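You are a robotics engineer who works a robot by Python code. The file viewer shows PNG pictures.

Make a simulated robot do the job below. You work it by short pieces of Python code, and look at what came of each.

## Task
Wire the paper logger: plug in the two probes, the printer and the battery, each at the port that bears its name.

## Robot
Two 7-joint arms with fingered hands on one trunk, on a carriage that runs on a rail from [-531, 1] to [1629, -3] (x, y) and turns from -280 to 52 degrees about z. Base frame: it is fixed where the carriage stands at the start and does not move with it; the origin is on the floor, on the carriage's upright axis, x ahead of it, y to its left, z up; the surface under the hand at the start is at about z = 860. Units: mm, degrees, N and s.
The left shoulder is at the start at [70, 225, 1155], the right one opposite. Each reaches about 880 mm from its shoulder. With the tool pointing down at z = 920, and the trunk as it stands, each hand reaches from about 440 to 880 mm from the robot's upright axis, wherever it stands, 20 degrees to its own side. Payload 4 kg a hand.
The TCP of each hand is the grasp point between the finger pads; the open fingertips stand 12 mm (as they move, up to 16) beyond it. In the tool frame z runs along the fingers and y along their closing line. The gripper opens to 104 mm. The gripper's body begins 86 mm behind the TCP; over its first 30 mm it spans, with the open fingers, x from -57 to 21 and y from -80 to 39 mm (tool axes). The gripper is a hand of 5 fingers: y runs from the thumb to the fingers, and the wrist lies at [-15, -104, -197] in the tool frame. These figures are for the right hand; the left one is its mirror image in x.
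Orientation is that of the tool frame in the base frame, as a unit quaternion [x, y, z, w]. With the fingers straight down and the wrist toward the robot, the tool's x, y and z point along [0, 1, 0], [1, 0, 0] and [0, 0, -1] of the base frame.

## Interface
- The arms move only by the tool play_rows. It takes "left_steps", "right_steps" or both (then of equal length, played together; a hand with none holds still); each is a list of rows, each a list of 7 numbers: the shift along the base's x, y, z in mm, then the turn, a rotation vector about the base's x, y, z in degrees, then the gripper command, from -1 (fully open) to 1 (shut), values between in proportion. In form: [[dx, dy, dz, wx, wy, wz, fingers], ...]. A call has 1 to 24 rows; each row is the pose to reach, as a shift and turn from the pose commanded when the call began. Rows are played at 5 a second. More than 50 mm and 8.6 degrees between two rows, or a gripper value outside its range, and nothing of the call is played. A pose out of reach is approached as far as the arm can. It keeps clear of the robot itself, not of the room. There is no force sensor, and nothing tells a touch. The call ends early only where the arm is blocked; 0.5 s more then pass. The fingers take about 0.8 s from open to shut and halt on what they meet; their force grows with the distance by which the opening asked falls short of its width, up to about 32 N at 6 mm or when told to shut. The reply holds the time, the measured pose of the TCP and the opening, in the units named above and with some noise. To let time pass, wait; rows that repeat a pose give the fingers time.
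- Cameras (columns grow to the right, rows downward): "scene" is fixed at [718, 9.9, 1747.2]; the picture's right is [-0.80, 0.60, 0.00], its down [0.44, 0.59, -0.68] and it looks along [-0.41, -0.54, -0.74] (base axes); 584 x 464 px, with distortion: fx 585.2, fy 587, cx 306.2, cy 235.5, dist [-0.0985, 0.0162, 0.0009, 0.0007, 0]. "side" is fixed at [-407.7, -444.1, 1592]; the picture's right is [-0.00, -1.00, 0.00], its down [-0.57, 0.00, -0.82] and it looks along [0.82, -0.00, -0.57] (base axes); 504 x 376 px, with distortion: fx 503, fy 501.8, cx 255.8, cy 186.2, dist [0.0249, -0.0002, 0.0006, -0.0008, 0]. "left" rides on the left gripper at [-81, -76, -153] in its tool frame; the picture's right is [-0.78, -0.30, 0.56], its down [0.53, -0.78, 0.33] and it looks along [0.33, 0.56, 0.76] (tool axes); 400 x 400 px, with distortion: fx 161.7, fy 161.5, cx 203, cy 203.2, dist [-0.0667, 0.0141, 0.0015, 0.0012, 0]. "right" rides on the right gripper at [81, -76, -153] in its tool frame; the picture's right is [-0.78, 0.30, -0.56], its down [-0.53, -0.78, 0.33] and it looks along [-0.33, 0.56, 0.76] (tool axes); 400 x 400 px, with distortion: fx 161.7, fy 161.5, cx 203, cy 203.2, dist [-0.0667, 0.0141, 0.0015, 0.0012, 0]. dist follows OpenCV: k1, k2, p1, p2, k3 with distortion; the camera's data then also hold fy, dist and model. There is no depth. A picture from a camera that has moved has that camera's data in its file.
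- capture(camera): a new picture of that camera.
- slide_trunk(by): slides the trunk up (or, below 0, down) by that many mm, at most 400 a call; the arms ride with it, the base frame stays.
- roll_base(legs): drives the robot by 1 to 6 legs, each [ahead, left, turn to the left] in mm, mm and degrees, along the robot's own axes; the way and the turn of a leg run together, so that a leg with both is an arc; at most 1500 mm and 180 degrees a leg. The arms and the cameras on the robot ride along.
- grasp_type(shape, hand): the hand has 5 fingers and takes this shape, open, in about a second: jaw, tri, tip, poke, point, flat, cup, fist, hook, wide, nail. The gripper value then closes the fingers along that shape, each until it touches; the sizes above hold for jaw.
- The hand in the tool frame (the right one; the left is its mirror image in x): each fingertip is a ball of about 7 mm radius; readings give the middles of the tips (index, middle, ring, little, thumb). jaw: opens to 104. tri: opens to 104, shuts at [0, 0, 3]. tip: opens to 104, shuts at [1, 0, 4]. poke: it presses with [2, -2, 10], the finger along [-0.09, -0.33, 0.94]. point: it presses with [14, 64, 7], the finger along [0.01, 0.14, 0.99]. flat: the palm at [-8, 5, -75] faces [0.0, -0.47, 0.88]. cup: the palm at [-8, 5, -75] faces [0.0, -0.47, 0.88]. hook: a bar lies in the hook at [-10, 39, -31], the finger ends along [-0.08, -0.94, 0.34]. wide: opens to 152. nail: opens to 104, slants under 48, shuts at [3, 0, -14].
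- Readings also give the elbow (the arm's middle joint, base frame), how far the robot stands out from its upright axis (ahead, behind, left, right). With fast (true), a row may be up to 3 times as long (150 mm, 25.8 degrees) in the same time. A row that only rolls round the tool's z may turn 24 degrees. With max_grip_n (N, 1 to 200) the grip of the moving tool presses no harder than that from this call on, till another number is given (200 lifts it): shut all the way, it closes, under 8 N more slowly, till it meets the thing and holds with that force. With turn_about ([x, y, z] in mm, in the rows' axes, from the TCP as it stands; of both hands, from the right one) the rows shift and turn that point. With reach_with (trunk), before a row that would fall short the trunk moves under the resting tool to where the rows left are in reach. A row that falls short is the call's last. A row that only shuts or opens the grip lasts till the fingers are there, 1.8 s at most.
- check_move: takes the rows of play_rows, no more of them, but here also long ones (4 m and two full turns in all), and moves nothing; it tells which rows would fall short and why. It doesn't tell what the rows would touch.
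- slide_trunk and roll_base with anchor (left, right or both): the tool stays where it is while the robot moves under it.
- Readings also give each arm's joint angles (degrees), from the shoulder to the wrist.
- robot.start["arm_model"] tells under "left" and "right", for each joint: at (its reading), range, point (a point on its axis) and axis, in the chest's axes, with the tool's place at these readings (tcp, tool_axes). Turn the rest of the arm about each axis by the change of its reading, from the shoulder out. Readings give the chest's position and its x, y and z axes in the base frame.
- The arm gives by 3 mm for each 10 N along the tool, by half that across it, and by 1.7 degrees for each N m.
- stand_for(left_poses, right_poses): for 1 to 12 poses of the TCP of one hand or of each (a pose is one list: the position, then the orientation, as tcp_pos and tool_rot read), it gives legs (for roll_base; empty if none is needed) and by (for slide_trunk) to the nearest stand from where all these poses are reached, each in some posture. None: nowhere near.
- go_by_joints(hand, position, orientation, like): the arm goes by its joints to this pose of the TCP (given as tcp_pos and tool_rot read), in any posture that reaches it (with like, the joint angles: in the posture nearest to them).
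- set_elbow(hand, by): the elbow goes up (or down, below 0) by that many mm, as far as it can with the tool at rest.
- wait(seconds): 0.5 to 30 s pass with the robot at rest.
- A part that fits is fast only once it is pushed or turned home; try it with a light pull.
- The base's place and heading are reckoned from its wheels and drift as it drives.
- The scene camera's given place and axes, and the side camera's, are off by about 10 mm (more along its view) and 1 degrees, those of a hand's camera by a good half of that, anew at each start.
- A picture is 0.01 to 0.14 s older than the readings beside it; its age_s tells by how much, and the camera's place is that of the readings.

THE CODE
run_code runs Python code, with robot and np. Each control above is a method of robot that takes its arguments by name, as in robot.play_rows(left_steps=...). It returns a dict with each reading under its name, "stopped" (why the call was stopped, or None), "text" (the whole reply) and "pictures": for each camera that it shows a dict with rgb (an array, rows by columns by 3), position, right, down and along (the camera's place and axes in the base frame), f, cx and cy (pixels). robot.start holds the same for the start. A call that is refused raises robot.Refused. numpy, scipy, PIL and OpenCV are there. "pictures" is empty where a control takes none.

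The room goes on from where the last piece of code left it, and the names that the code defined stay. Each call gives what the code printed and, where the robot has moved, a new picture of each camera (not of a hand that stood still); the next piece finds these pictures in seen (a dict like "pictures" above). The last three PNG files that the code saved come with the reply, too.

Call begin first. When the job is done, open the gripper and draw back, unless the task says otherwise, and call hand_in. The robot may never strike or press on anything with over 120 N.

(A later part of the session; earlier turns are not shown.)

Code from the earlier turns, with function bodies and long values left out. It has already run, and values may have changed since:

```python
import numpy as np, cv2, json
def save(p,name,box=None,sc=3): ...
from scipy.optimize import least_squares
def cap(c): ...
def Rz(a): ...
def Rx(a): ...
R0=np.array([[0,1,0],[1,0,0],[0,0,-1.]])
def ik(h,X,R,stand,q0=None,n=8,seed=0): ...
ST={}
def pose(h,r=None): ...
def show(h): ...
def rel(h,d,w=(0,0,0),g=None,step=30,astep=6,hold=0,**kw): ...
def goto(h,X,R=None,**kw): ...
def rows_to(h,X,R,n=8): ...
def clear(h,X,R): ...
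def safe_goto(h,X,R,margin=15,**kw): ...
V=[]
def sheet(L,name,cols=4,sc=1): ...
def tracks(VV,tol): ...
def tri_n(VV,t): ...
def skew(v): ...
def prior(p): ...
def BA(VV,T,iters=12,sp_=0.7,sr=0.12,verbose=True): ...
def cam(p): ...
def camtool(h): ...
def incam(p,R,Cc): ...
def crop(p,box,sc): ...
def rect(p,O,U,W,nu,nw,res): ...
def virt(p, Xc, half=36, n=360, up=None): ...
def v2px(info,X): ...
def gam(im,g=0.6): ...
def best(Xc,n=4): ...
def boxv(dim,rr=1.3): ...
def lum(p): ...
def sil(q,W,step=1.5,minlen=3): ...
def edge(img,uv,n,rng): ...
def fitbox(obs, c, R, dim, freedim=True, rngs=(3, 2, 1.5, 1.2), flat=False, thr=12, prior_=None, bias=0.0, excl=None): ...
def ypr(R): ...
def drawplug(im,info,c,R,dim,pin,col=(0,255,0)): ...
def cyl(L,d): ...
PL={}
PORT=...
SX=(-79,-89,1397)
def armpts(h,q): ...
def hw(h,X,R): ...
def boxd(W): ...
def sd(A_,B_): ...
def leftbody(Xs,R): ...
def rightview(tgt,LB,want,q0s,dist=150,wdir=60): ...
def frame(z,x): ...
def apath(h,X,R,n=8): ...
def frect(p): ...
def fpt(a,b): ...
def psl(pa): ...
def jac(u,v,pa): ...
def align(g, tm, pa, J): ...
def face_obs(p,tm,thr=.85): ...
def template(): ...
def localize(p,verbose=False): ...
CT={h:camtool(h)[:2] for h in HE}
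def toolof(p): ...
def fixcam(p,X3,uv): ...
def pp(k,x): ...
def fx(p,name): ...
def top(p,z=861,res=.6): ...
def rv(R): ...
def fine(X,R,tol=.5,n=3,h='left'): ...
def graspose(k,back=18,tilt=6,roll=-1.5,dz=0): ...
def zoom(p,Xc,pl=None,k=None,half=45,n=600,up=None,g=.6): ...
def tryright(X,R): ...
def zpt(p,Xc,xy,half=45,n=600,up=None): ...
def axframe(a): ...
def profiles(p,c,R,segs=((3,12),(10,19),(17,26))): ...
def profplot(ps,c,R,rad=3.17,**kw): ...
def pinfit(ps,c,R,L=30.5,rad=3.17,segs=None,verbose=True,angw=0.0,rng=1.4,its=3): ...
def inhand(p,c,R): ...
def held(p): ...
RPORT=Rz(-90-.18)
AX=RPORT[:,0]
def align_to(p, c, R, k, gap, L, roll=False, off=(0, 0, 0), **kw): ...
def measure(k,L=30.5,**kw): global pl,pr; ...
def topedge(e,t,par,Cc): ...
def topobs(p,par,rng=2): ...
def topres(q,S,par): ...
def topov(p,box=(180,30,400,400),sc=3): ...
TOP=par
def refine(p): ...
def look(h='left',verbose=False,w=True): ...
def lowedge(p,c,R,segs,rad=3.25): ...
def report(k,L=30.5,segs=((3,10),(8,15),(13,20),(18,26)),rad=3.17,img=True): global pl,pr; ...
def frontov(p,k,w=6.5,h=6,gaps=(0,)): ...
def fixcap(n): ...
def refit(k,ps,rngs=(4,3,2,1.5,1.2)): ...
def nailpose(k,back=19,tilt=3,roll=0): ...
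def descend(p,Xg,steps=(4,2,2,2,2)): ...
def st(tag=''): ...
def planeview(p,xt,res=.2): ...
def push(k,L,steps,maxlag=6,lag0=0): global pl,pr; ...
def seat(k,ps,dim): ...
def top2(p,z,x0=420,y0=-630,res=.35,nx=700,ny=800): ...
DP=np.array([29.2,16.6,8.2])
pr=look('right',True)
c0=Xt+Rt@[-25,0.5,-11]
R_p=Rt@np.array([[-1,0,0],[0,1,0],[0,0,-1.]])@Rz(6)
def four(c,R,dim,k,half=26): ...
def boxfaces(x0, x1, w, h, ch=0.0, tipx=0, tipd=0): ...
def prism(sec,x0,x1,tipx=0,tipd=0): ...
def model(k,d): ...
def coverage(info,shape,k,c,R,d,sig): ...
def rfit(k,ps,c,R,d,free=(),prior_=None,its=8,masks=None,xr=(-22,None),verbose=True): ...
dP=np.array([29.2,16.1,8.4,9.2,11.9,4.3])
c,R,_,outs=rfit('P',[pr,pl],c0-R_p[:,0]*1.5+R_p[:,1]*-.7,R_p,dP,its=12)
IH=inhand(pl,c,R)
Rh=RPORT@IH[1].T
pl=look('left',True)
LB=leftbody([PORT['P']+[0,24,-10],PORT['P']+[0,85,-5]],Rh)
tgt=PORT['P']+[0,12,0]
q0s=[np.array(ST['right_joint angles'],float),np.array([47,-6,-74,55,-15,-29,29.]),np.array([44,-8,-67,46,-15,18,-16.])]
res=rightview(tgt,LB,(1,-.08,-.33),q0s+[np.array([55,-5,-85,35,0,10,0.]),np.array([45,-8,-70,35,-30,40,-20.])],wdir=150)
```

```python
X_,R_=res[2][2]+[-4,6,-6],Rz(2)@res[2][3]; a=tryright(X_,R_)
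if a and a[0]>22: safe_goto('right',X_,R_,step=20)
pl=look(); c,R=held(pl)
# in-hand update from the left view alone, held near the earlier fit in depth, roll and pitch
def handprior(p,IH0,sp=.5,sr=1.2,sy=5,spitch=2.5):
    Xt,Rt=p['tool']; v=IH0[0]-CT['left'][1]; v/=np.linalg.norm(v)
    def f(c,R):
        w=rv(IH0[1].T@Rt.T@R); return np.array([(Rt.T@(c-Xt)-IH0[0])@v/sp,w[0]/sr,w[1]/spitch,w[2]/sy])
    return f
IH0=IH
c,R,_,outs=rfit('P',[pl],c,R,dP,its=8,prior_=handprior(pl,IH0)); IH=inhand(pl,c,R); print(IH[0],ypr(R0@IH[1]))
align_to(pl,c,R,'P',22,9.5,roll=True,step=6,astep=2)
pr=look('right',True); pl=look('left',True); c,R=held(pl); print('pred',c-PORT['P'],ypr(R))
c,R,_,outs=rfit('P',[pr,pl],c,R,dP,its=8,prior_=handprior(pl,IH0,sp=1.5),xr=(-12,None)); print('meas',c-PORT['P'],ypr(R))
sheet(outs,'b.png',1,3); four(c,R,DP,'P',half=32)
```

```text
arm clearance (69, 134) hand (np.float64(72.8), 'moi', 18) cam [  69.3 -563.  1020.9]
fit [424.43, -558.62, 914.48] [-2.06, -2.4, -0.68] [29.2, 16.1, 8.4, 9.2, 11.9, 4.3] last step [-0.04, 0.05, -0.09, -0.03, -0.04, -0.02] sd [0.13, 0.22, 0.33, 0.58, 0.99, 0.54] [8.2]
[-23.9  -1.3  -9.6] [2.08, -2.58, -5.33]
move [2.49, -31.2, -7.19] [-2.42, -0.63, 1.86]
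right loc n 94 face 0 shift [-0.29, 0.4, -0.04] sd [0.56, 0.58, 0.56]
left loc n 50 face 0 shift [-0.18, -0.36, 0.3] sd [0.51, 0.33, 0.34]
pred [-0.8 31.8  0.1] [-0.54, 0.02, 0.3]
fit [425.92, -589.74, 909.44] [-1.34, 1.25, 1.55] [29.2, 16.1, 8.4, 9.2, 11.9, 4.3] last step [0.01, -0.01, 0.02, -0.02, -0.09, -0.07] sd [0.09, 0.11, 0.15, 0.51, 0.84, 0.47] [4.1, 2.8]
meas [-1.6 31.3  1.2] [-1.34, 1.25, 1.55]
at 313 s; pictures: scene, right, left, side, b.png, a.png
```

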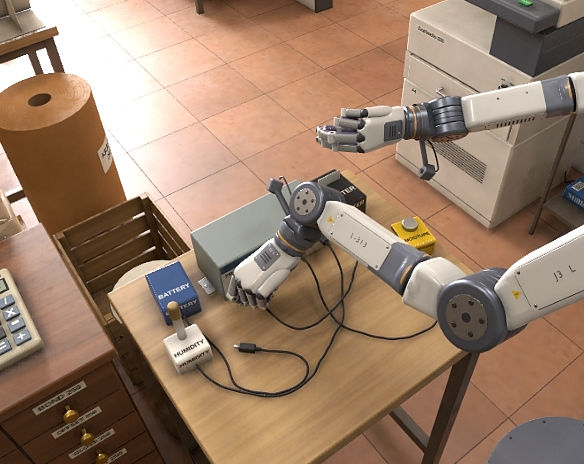

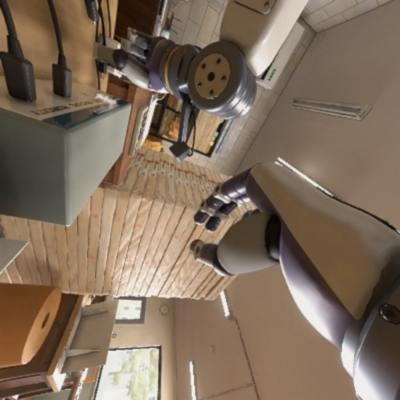

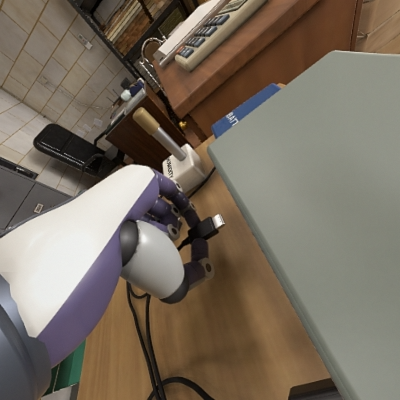

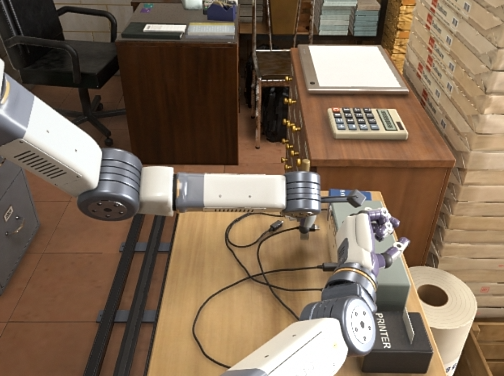

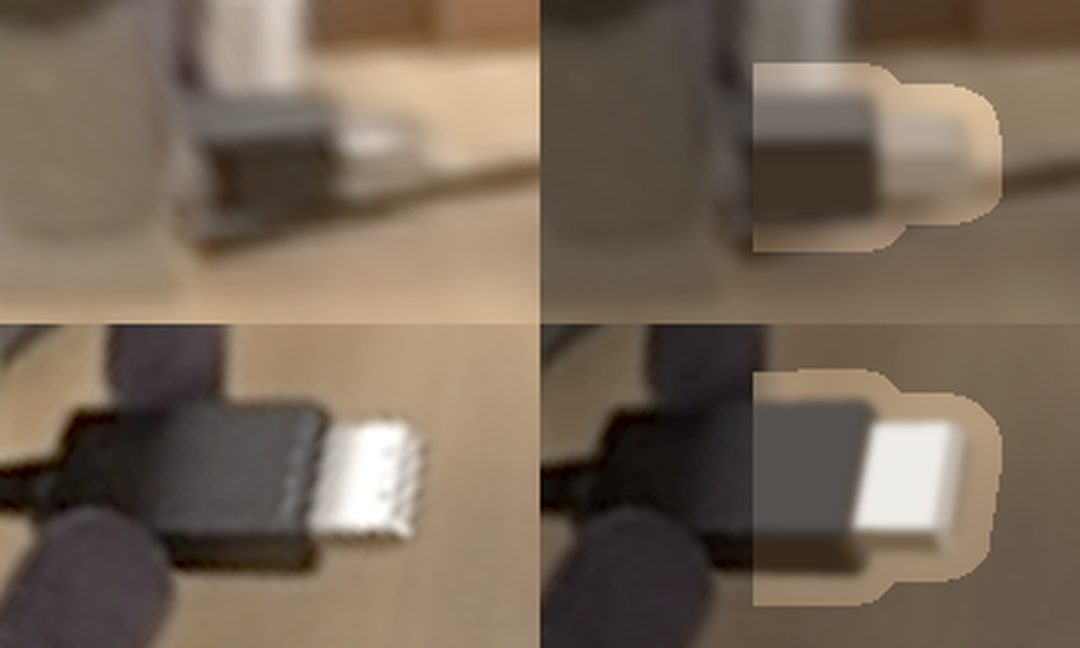

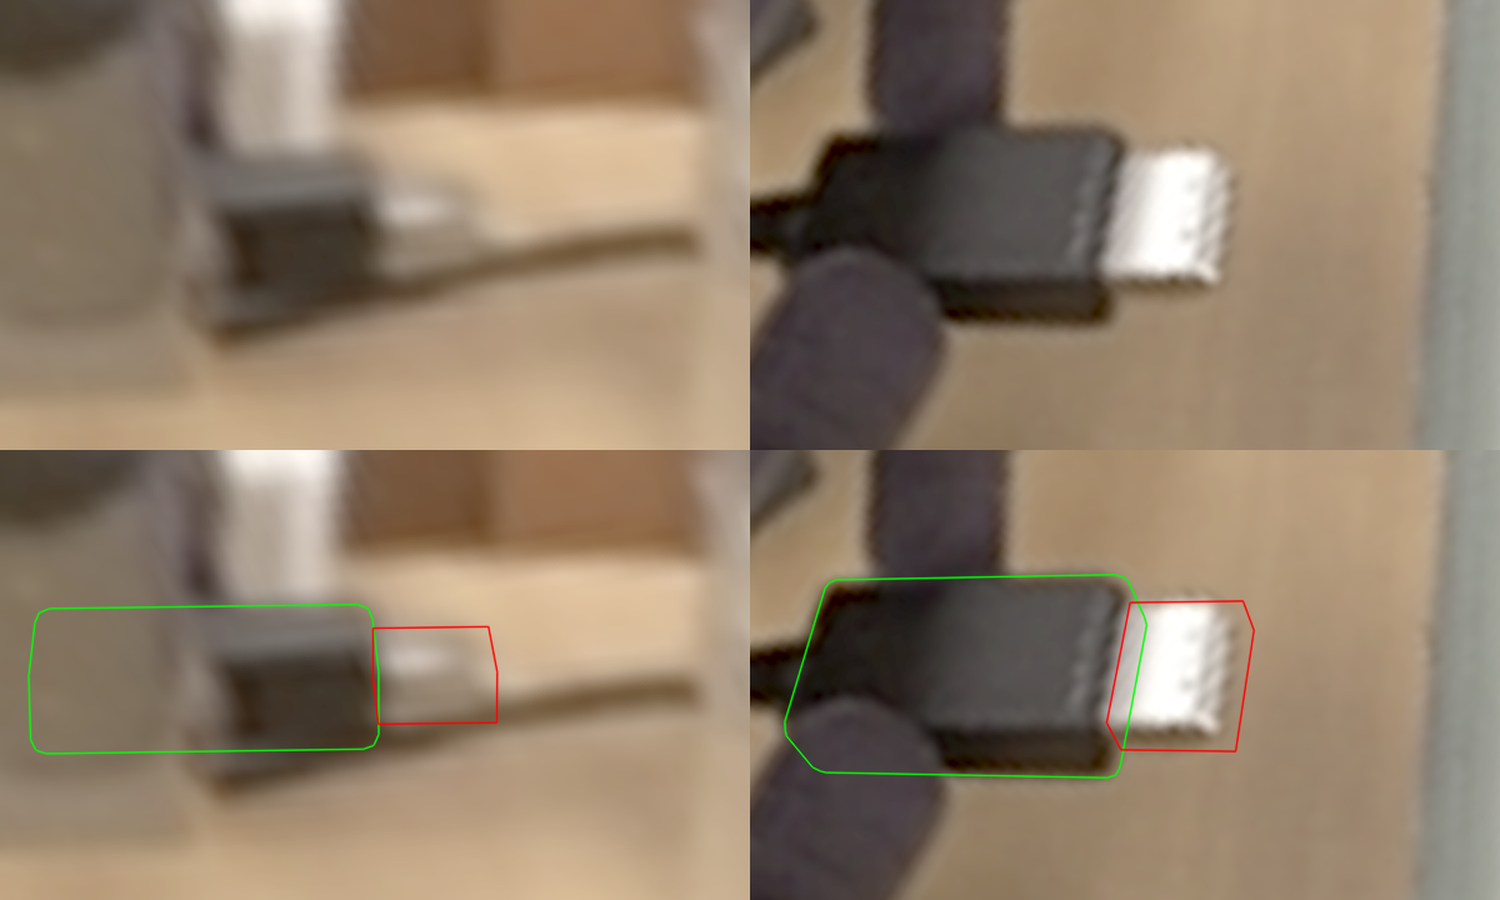

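```python
print(pl['sd'])
S=topobs(pr,TOP,2); print({s_[0]:(len(r),round(float(np.median(r)),2),round(float(np.std(r)),2)) for s_,r in zip(S,topres(cam(pr),S,TOP))})
for i in range(23,33):
    S=topobs(V[i],TOP,2); print(i,V[i]['C'],{s_[0]:(len(r),round(float(np.median(r)),2)) for s_,r in zip(S,topres(cam(V[i]),S,TOP))})
def avgcap(p,n=6):
    q=dict(p); q.pop('L',None); q['rgb']=np.mean([p['rgb']]+[cap(p['h'])['rgb'] for _ in range(n-1)],0).astype(np.float32); return q
pra=avgcap(pr)
def portview(p,k,half=14,n=560):
    im,info=virt(p,PORT[k],half,n,up=(0,-1,0)); im=im.astype(float); lo,hi=np.percentile(im.mean(2),[1,99]); im=np.ascontiguousarray(np.clip((im-lo)/(hi-lo)*220+20,0,255).astype(np.uint8))
    w,h={'P':(6.9,3.1),'B':(3.5,3.5)}[k]; pts_=np.array([[-w,0,-h],[w,0,-h],[w,0,h],[-w,0,h]])+PORT[k]
    o=im.copy(); cv2.polylines(o,[v2px(info,pts_).round().astype(np.int32)],True,(255,0,0),1); return [im,o]
sheet(portview(pra,'P')+portview(pra,'B'),'a.png',2)
```

```text
[0.3 0.3 0.2]
{1: (30, -0.5, 0.08), 2: (59, -0.8, 0.19)}
23 [ -98.7 -490.2 1083.2] {1: (30, -0.2), 2: (60, 0.0)}
24 [   0.  -509.4 1009.1] {1: (30, -1.05), 2: (60, 0.0)}
25 [  70.8 -490.1 1030.6] {1: (30, -0.3), 2: (60, 0.0)}
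26 [  86.  -484.1 1051.5] {1: (30, -0.2), 2: (58, -0.15)}
27 [  19.  -511.9 1062.2] {1: (30, -0.2), 2: (60, -0.1)}
28 [ -19.6 -452.7 1004.5] {1: (30, -0.1), 2: (6, -0.15)}
29 [  61.6 -453.8  994. ] {}
30 [ 112.5 -432.3  978.2] {1: (27, -0.3)}
31 [  -3.1 -466.  1021. ] {1: (30, -0.1), 2: (60, 0.0)}
32 [ -10.  -509.4 1004.6] {1: (30, -0.4), 2: (56, 0.0)}
at 313 s; pictures: a.png
```

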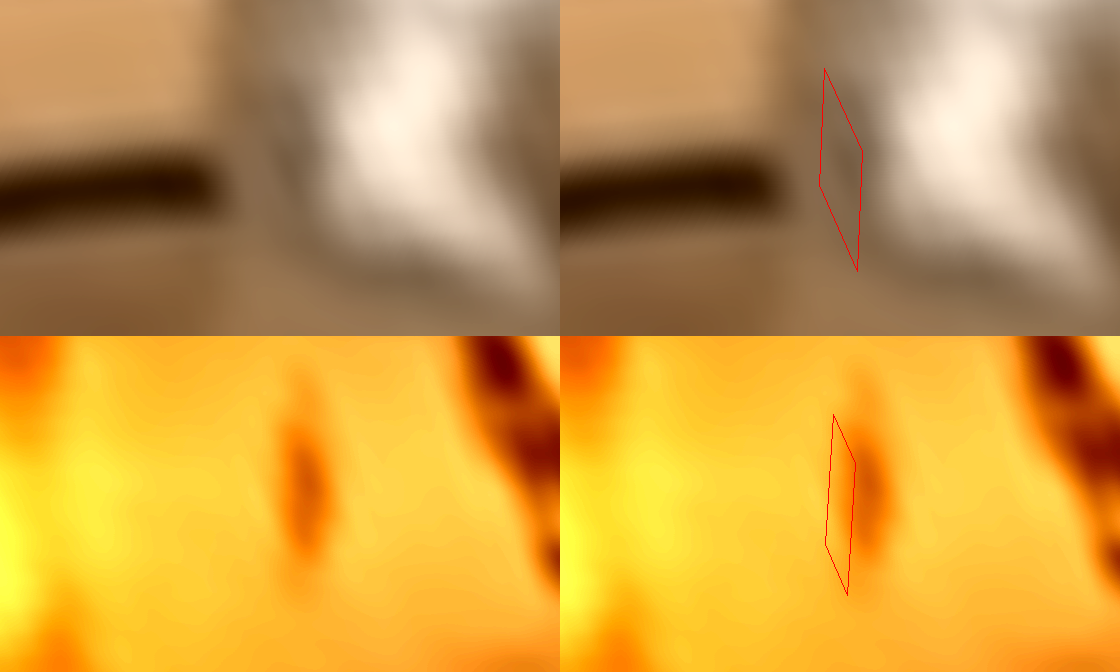

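```python
def refineR(p):
    R1,C1=p['Rw'],p['C']; S=[s_ for s_ in topobs(p,TOP,2) if s_[0] in(1,2) and len(s_[1])>12]
    def f(x):
        q=incam(p,R1,C1+x); return np.r_[x/(p['sd']*1.5),[(np.median(r)+(.2 if s_[0]==1 else 0))/.1 for s_,r in zip(S,topres(q,S,TOP))]]
    o=least_squares(f,np.zeros(3)); p['C']=C1+o.x; return o.x
print(refineR(pra)); PRC=(pra['Rw'],pra['C'])
c,R,_,outs=rfit('P',[pra,pl],c,R,dP,its=8,prior_=handprior(pl,IH0,sp=.7),xr=(-12,None)); print('meas',c-PORT['P'],ypr(R)); IH=inhand(pl,c,R); print(IH[0],ypr(R0@IH[1]))
sheet(portview(pra,'B'),'a.png',2)
def rlook(n=4):
    p=cap('right'); p['h']='right'; p['Rw'],p['C']=PRC; return avgcap(p,n)
def meas(k,d,L,xr=-12,img=True):
    global pr,pl,IH
    pl=look(); pr=rlook(); c,R=held(pl)
    c,R,_,outs=rfit(k,[pr,pl],c,R,d,its=6,prior_=handprior(pl,IH0,sp=.7),xr=(xr,None),verbose=False); IH=inhand(pl,c,R)
    print('tip-port',(c+R[:,0]*L-PORT[k]).round(2).tolist(),ypr(R),'in hand',IH[0],ypr(R0@IH[1]),'sd',pl['sd']); st()
    if img: sheet(outs,'b.png',1,3)
    return c,R
align_to(pl,c,R,'P',10,9.5,roll=True,step=5,astep=2); c,R=meas('P',dP,9.5)
```

```text
[ 0.4  1.2 -0.8]
fit [426.42, -589.41, 908.64] [-1.35, 1.32, 1.69] [29.2, 16.1, 8.4, 9.2, 11.9, 4.3] last step [-0.04, 0.03, -0.04, 0.04, 0.27, 0.12] sd [0.1, 0.11, 0.15, 0.5, 0.83, 0.46] [4.0, 2.8]
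meas [-1.1 31.6  0.4] [-1.35, 1.32, 1.69]
[-24.1  -1.5 -10. ] [1.41, -1.21, -3.97]
move [0.34, -11.78, 0.07] [1.34, 1.67, 1.15]
tip-port [-0.38, 9.16, 0.38] [-0.32, 1.16, -0.44] in hand [-23.7  -1.8 -10.6] [1.28, 0.06, -4.24] sd [0.3 0.3 0.2]
 10.7 [[-2.3, 11.2, -14.0], [-1.9, -14.8, -14.9]]
at 314 s; pictures: scene, left, side, a.png, b.png
```

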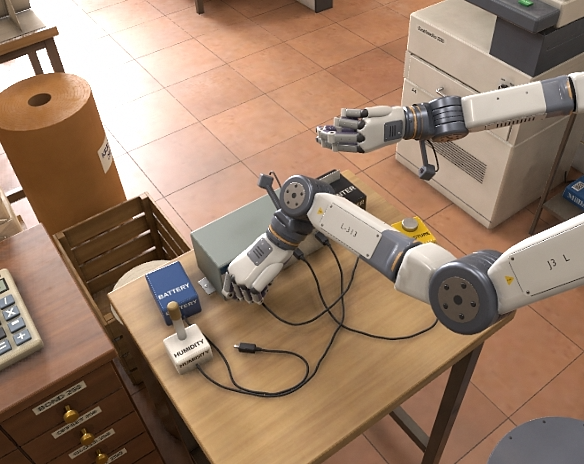

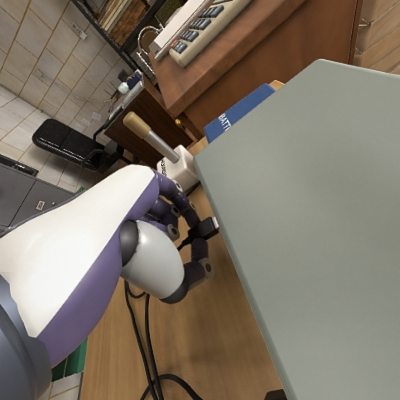

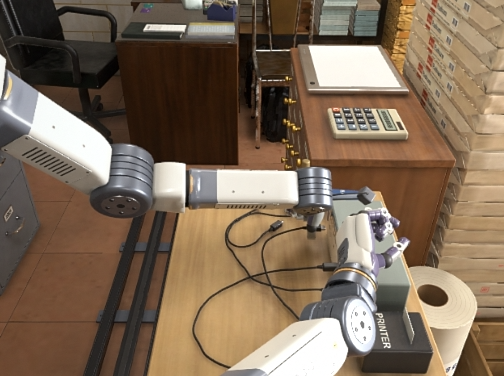

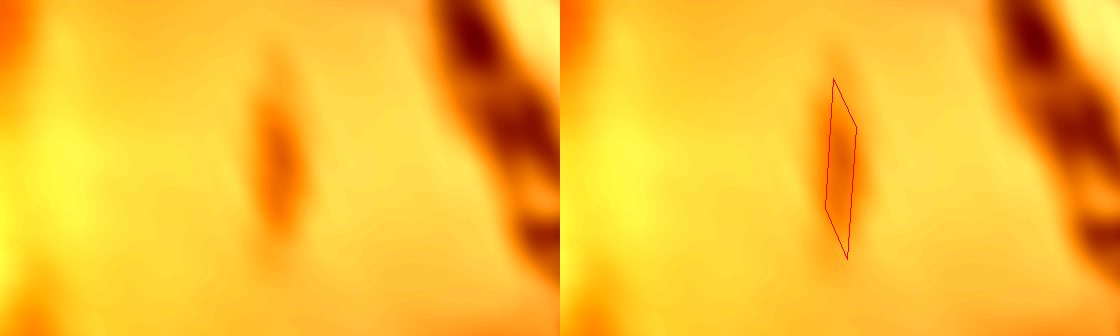

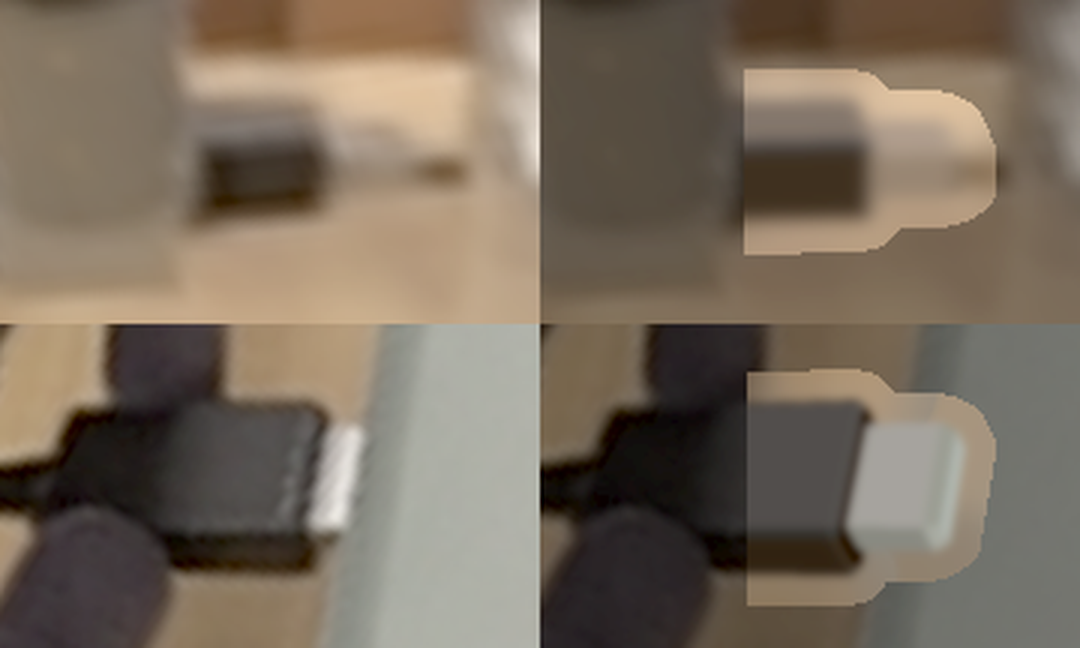

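```python
IH=(np.array([-23.9,-1.65,-10.3]),IH[1]); DIM=DP
def chk(k,L):
    global pl,pr
    pl=look(); pr=rlook(3); c,R=held(pl); e=c+R[:,0]*L-PORT[k]; print('tip-port',e.round(2).tolist(),ypr(R),ST['left_opening'],np.array(ST['left_fingertips'])[[0,4]].tolist()); return c,R,e
c,R=held(pl); rel('left',AX*7+[.3,0,-.2],step=3); c,R,e=chk('P',9.5)
for i in range(2):
    if max(abs(e[0]),abs(e[2]))>.55: rel('left',(-e[0]*.6,0,-e[2]*.6)); c,R,e=chk('P',9.5)
zs=[zoom(pr,PORT['P']+[0,8,0],(c,R,DP),'P',half=30)]
for d in(3,3):
    y0=pl['tool'][0].copy(); rel('left',AX*d,step=1); c,R,e=chk('P',9.5); print('   advance',(pl['tool'][0]-y0).round(2).tolist()); zs.append(zoom(pr,PORT['P']+[0,8,0],(c,R,DP),'P',half=30))
sheet(zs+[zoom(pl,c,(c,R,DP),'P',half=30)],'a.png',2)
```

```text
tip-port [-0.08, 3.64, 0.52] [-0.35, 1.1, -0.46] 10.7 [[-2.3, 11.2, -14.0], [-1.9, -14.8, -14.9]]
tip-port [0.14, 0.01, 0.82] [-0.3, 1.07, -0.48] 10.7 [[-2.3, 11.2, -14.0], [-1.9, -14.8, -14.9]]
   advance [0.19, -3.62, 0.32]
tip-port [0.02, -1.22, 1.06] [-0.31, 1.07, -0.47] 10.6 [[-2.3, 11.2, -14.0], [-1.9, -14.8, -14.9]]
   advance [-0.12, -1.23, 0.23]
at 319 s; pictures: scene, left, side, a.png
```

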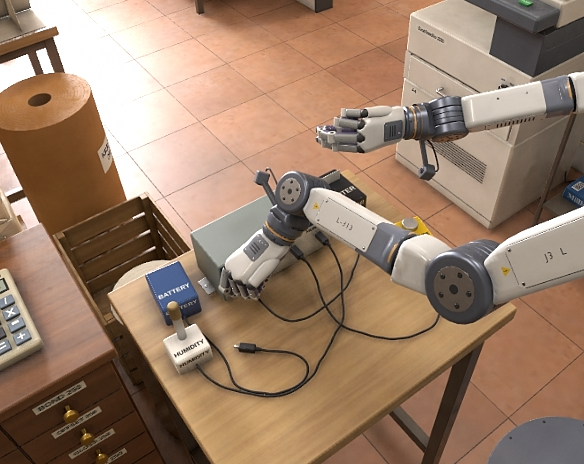

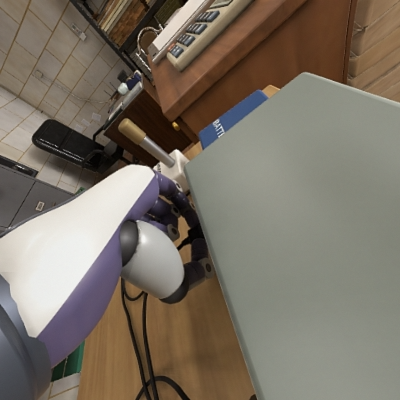

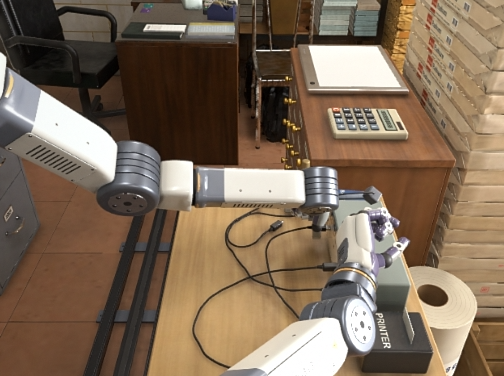

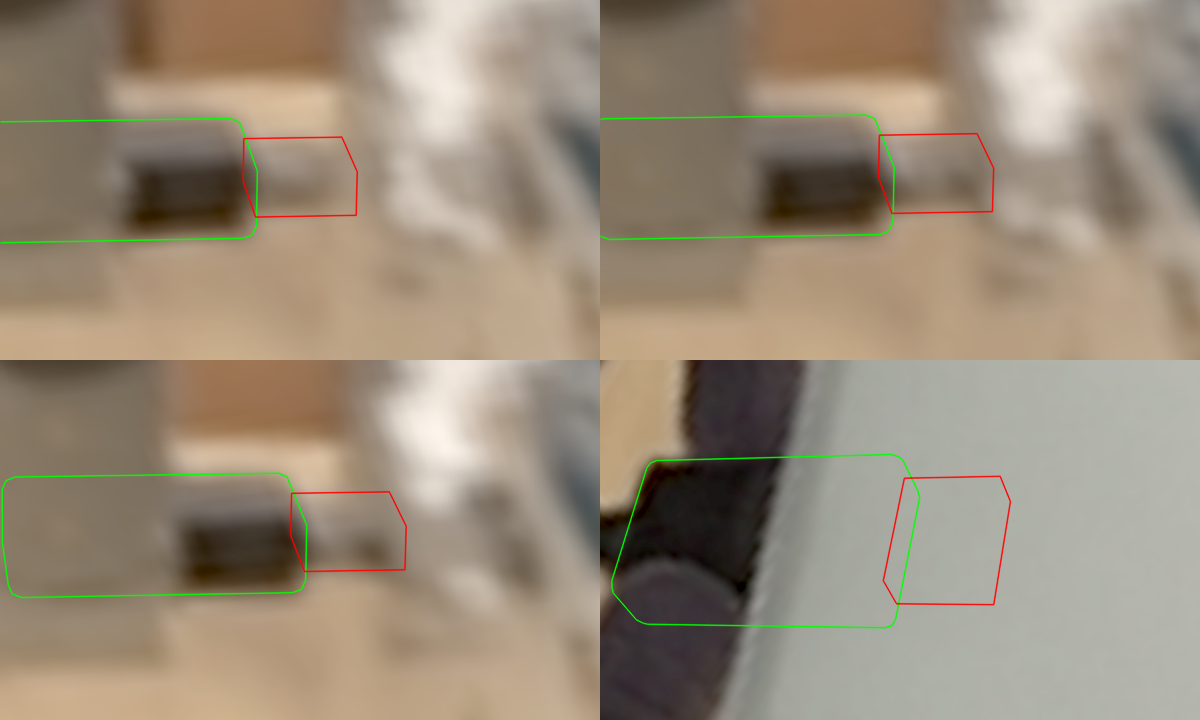

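```python
zs=[]
for d in ([0,0,-.8],AX*2.5,AX*2.5):
    y0=pl['tool'][0].copy(); rel('left',d,step=1); c,R,e=chk('P',9.5); print('   advance',(pl['tool'][0]-y0).round(2).tolist()); zs.append(zoom(pr,PORT['P']+[0,8,0],(c,R,DP),'P',half=30))
sheet(zs+[zoom(pl,c,(c,R,DP),'P',half=30)],'a.png',2)
```

```text
tip-port [0.23, -2.51, 0.78] [-0.35, 1.15, -0.5] 10.7 [[-2.3, 11.2, -14.0], [-1.9, -14.8, -14.9]]
   advance [0.23, -1.31, -0.33]
tip-port [0.62, -4.29, 0.62] [-0.28, 1.19, -0.46] 10.7 [[-2.8, 12.1, -13.7], [-0.7, -15.3, -15.7]]
   advance [0.35, -1.78, -0.18]
tip-port [1.07, -5.47, 0.45] [-0.28, 1.15, -0.47] 10.7 [[-2.8, 12.1, -13.7], [-1.4, -15.2, -13.5]]
   advance [0.44, -1.17, -0.14]
at 322 s; pictures: scene, left, side, a.png
```

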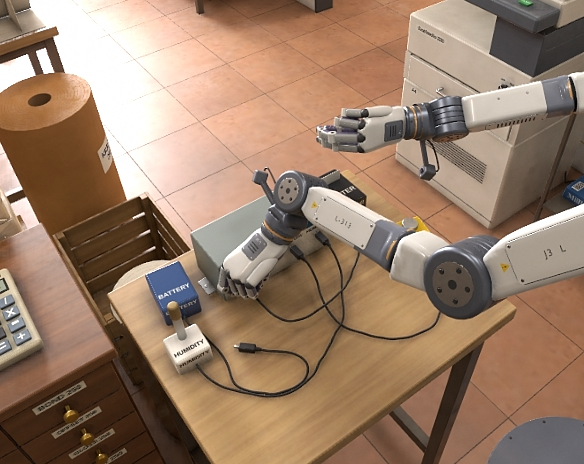

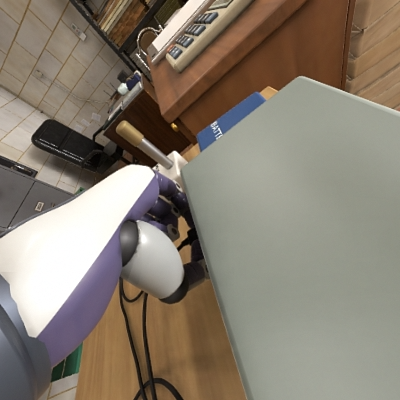

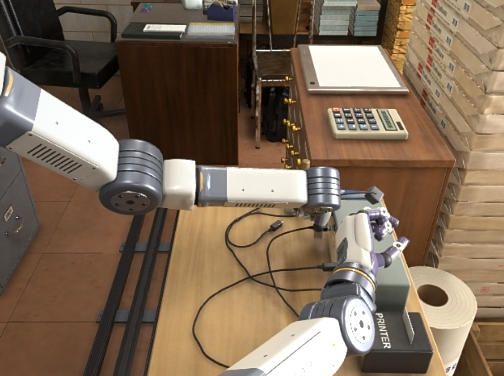

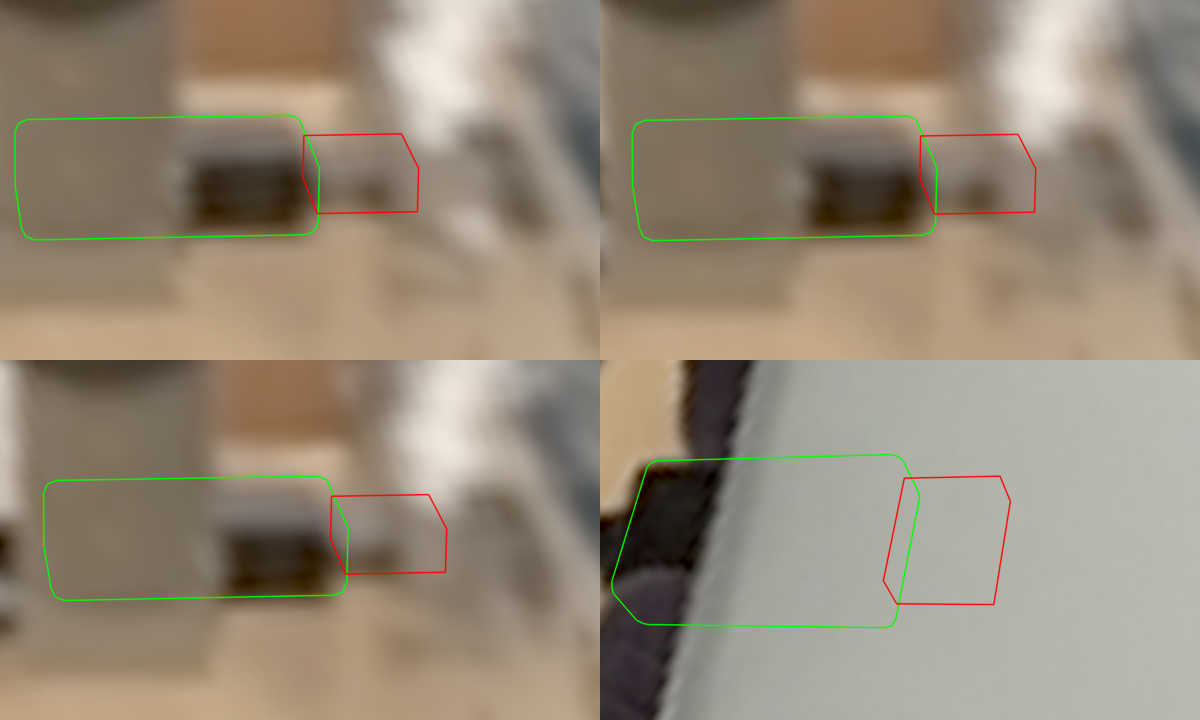

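```python
def push2(k,L,steps,maxlag,lag0):
    y0=pl['tool'][0][1]; cmd=0; zs=[]
    for d in steps:
        r=rel('left',AX*d,step=1); cmd+=d; c,R,e=chk(k,L); lag=lag0+cmd-(y0-pl['tool'][0][1]); print('   lag',round(lag,1)); zs.append(frontov(pr,k,w=DIM[1]/2,h=DIM[2]/2,gaps=(0,29)))
        if lag>maxlag or r['stopped']: break
    return zs,lag
rel('left',(-.4,0,0),max_grip_n=21)
zs,lag=push2('P',9.5,(2,2,2,2,2,2),6.8,2); sheet(zs,'a.png',2)
```

```text
tip-port [0.87, -6.24, 0.05] [-0.25, 1.21, -0.41] 10.8 [[-3.0, 11.4, -14.3], [-1.2, -14.9, -13.8]]
   lag 3.2
tip-port [0.82, -7.34, 0.19] [-0.16, 1.14, -0.43] 10.5 [[-5.3, 10.2, -13.3], [-1.1, -14.9, -15.2]]
   lag 4.1
tip-port [1.96, -8.05, -0.67] [-0.08, 1.08, -0.39] 10.5 [[-5.3, 10.2, -13.3], [-1.1, -14.9, -15.2]]
   lag 5.4
tip-port [1.3, -11.21, 0.73] [-0.19, 1.13, -0.42] 10.5 [[-5.3, 10.2, -13.3], [-2.1, -14.8, -14.4]]
   lag 4.3
tip-port [0.61, -12.19, 0.32] [-0.2, 1.07, -0.42] 10.4 [[-3.5, 11.4, -13.2], [-3.7, -14.7, -14.9]]
   lag 5.3
tip-port [0.78, -12.77, 0.18] [-0.17, 1.19, -0.34] 10.4 [[-3.5, 11.4, -13.2], [-3.7, -14.7, -14.9]]
   lag 6.7
at 331 s; pictures: scene, left, side, a.png
```

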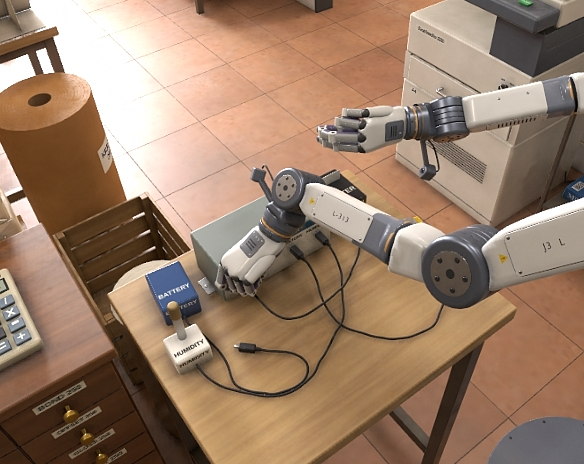

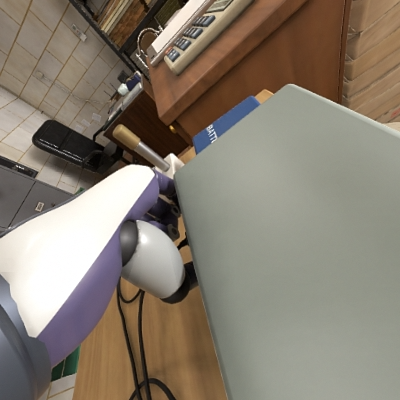

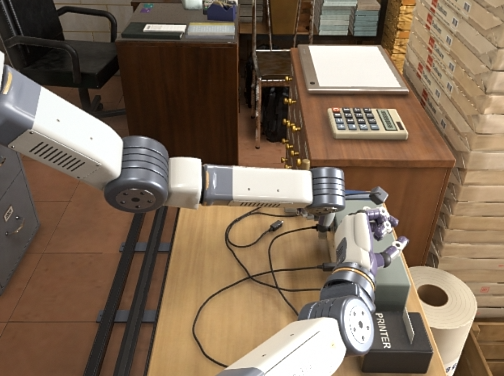

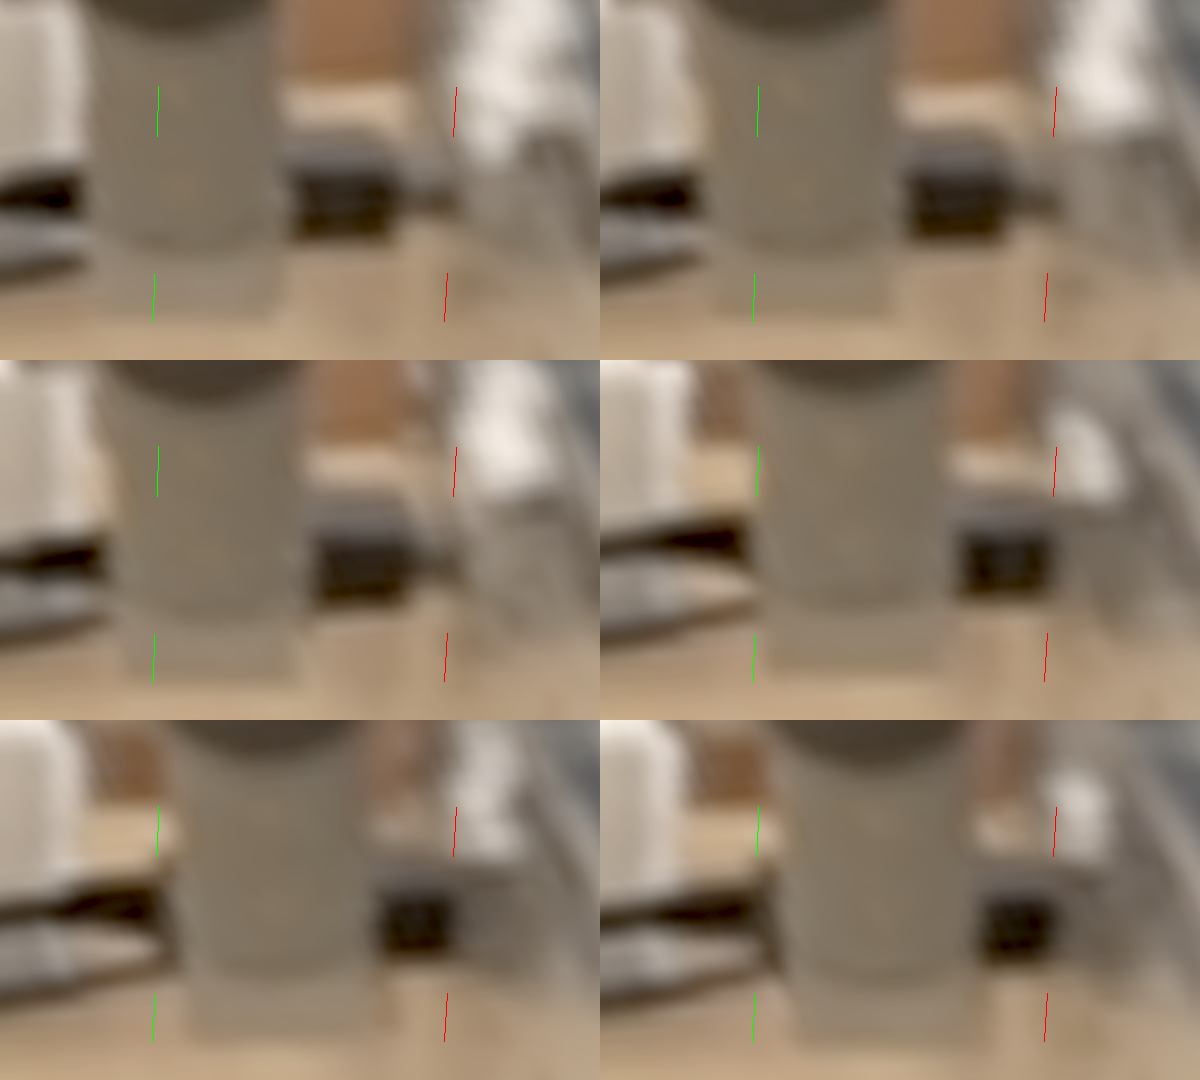

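```python
rel('left',-AX*(lag),step=2); c,R,e=chk('P',9.5)
rel('left',(0,0,0),g=0.44,hold=4); p=look(); st(held(p)[0]-PORT['P'])
rel('left',(0,4,10),step=3); rel('left',(0,12,32),step=8)
goto('left',(440,-520,950),Rx(-25)@R0,step=15); pl=look('left',True); pr=rlook()
c,R,_,outs=rfit('P',[pr,pl],PORT['P'],RPORT,dP,its=4,xr=(-34,None),masks=[lambda info,sh:np.arange(sh[1])[None].repeat(sh[0],0)<v2px(info,PORT['P'])[0,0]-3]*2); print(c-PORT['P'])
sheet([frontov(pr,'P',w=8,h=4,gaps=(0,29)),zoom(pl,PORT['P']+[0,14,0],(PORT['P'],RPORT,DP),'P',half=30)],'a.png',2)
safe_goto('right',(60,-660,1070),pose('right')[1],step=25)
```

```text
tip-port [0.35, -11.08, 0.43] [-0.4, 1.1, -0.41] 10.4 [[-3.5, 11.4, -13.2], [-5.9, -15.2, -14.9]]
[-0.8 -2.9  0.4] 29.3 [[-2.2, 22.1, -13.6], [-1.7, -23.1, -15.1]]
left loc n 118 face 7 shift [-0.03, 0.39, -0.1] sd [0.06, 0.09, 0.15]
fit [427.46, -621.26, 908.55] [-0.22, 0.14, -0.87] [29.2, 16.1, 8.4, 9.2, 11.9, 4.3] last step [0.01, -0.05, 0.07, -0.34, -0.05, -0.1] sd [0.1, 0.15, 0.21, 1.07, 0.43, 0.41] [3.5, 3.2]
[-0.  -0.3  0.3]
at 341 s; pictures: scene, right, left, side, a.png
```

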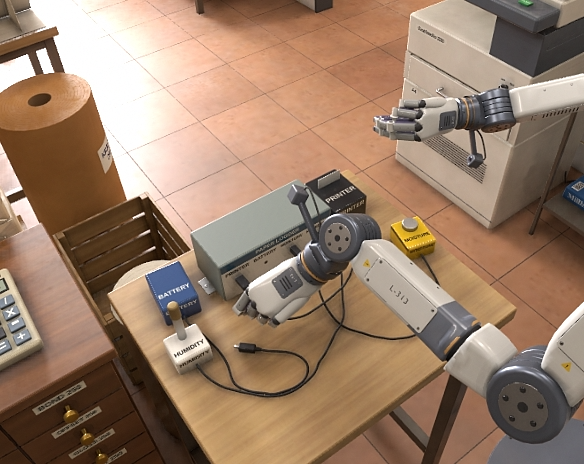

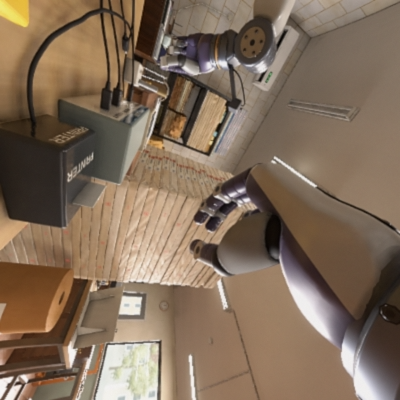

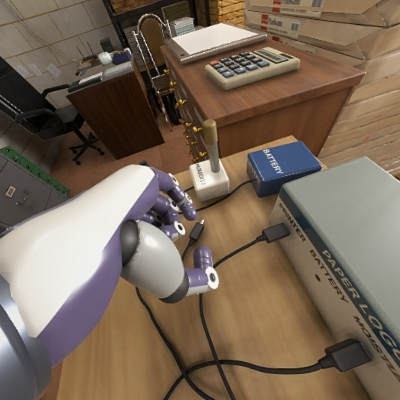

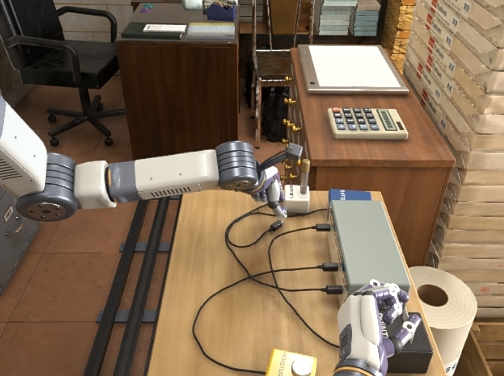

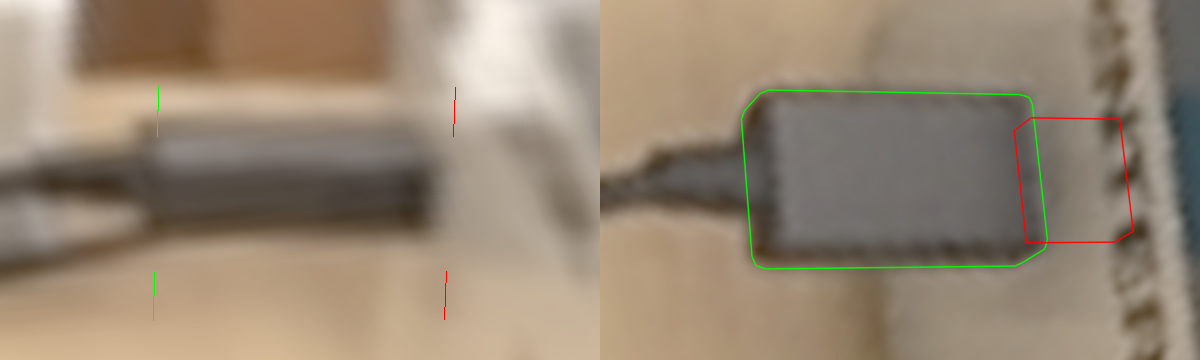

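```python
goto('left',(490,-440,975),Rx(-8)@R0,step=20); pa=look()
goto('left',(470,-400,940),Rz(15)@Rx(0)@R0,step=20); pb=look(); show('left')
sheet([top2(pa,865,x0=590,y0=-640),top2(pb,865,x0=590,y0=-640)],'a.png',2)
```

```text
left [ 470.2 -400.6  939.5] rv [ 0.2  0.  15. ] open 29.3 q [2.8, 30.7, 7.2, 92.4, -7.0, -102.3, 91.9] elb [325.9, -96.5, 1107.6] stop None
at 345 s; pictures: scene, left, side, a.png
```

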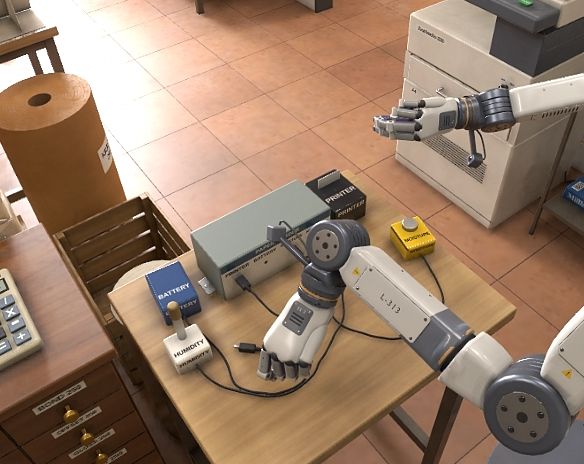

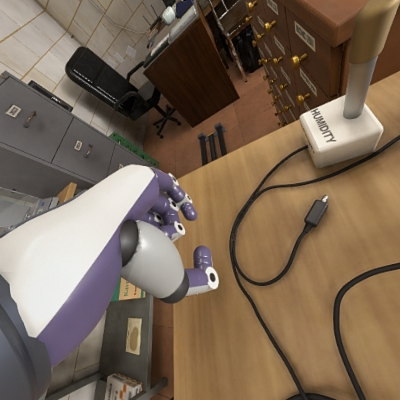

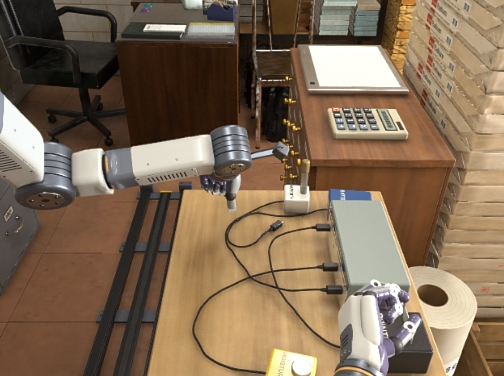

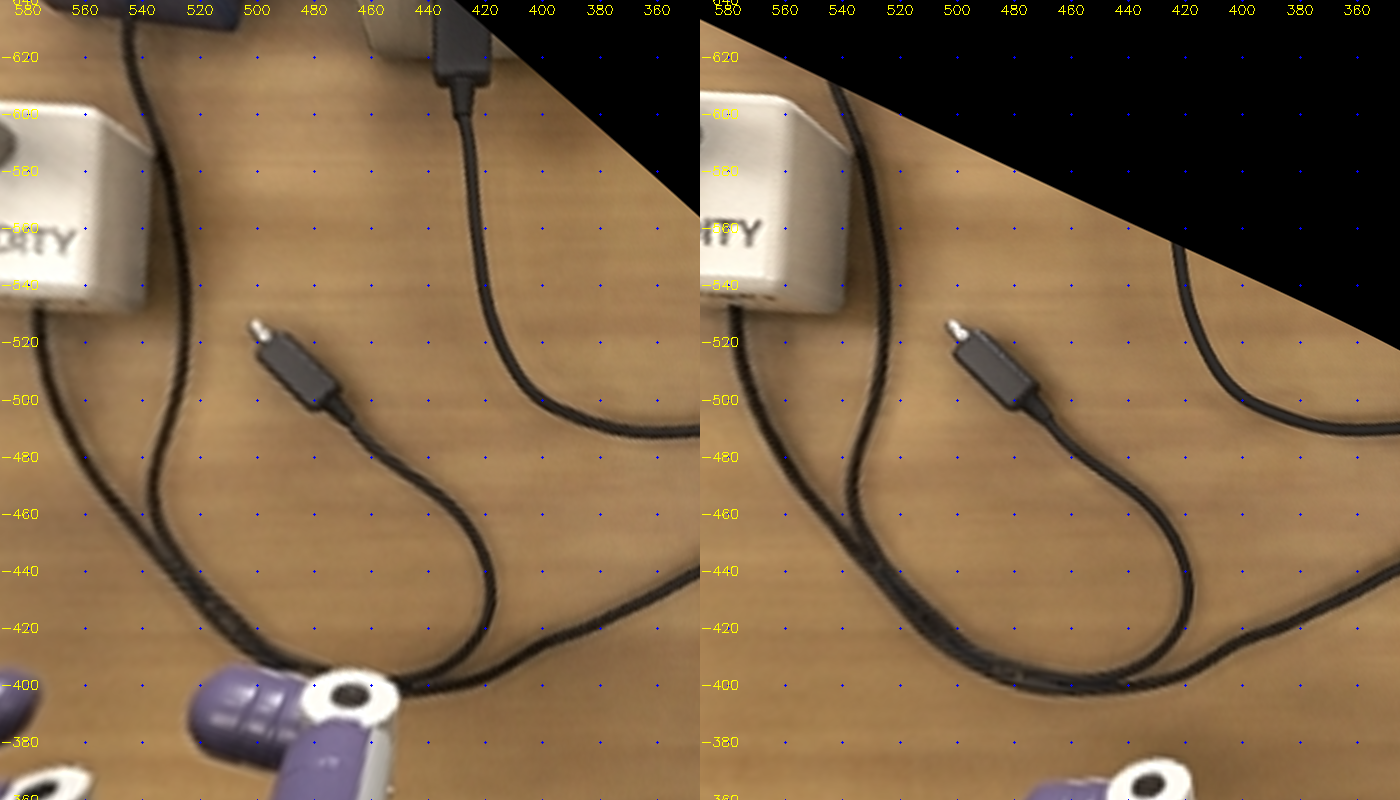

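```python
PL['B']=(np.array([495.5,-520.5,865.3]),Rz(43-90),np.array([29.2,13.3,12.]))
zs=refit('B',[pa,pb]); sheet(zs,'a.png',2)
Xg,Rg=nailpose('B',back=19,tilt=3); Xg[2]-=.6; print(Xg,clear('left',Xg+[0,0,20],Rg))
for dz in(0,30,70):
    o=ik('left',Xg+[0,0,dz],Rg,SX,q0=np.array(ST['left_joint angles'])); print(dz,o)
print(robot.check_move(left_steps=rows_to('left',Xg+[0,0,45],Rg))['text'][:500])
print(robot.check_move(left_steps=rows_to('left',Xg,Rg))['text'][:500])
```

```text
B [ 496.2 -520.4  865.3] [45.61, -0.0, -0.01] (0.102, 59)
[ 480.8 -505.3  853.5] (np.float64(1.1), 'table', 1)
0 [(np.float64(23.733039562284546), array([ 43.6,  15.2,  29.4,  25.7, -47. , -82.2, 116.5]), array([ 249.9, -301.4, 1173.3]))]
30 [(np.float64(25.866396381625137), array([ 40. ,  13.8,  27.4,  38.1, -43.9, -89.1, 111.2]), array([ 240.8, -289. , 1157.1]))]
70 [(np.float64(20.95158047412633), array([ 39.6,  10.7,  32.1,  48.6, -49.1, -94. , 104.1]), array([ 224.5, -289.3, 1151.7]))]
every row is in reach
left fingertips at the last pose, as now bent (base frame): [[497.0, -489.0, 915.0], [470.0, -498.0, 947.0], [456.0, -490.0, 954.0], [446.0, -484.0, 960.0], [466.0, -521.0, 915.0]]
every row is in reach
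left fingertips at the last pose, as now bent (base frame): [[497.0, -489.0, 870.0], [470.0, -498.0, 902.0], [456.0, -490.0, 909.0], [446.0, -484.0, 915.0], [466.0, -521.0, 870.0]]
at 345 s; pictures: scene, side, a.png
```

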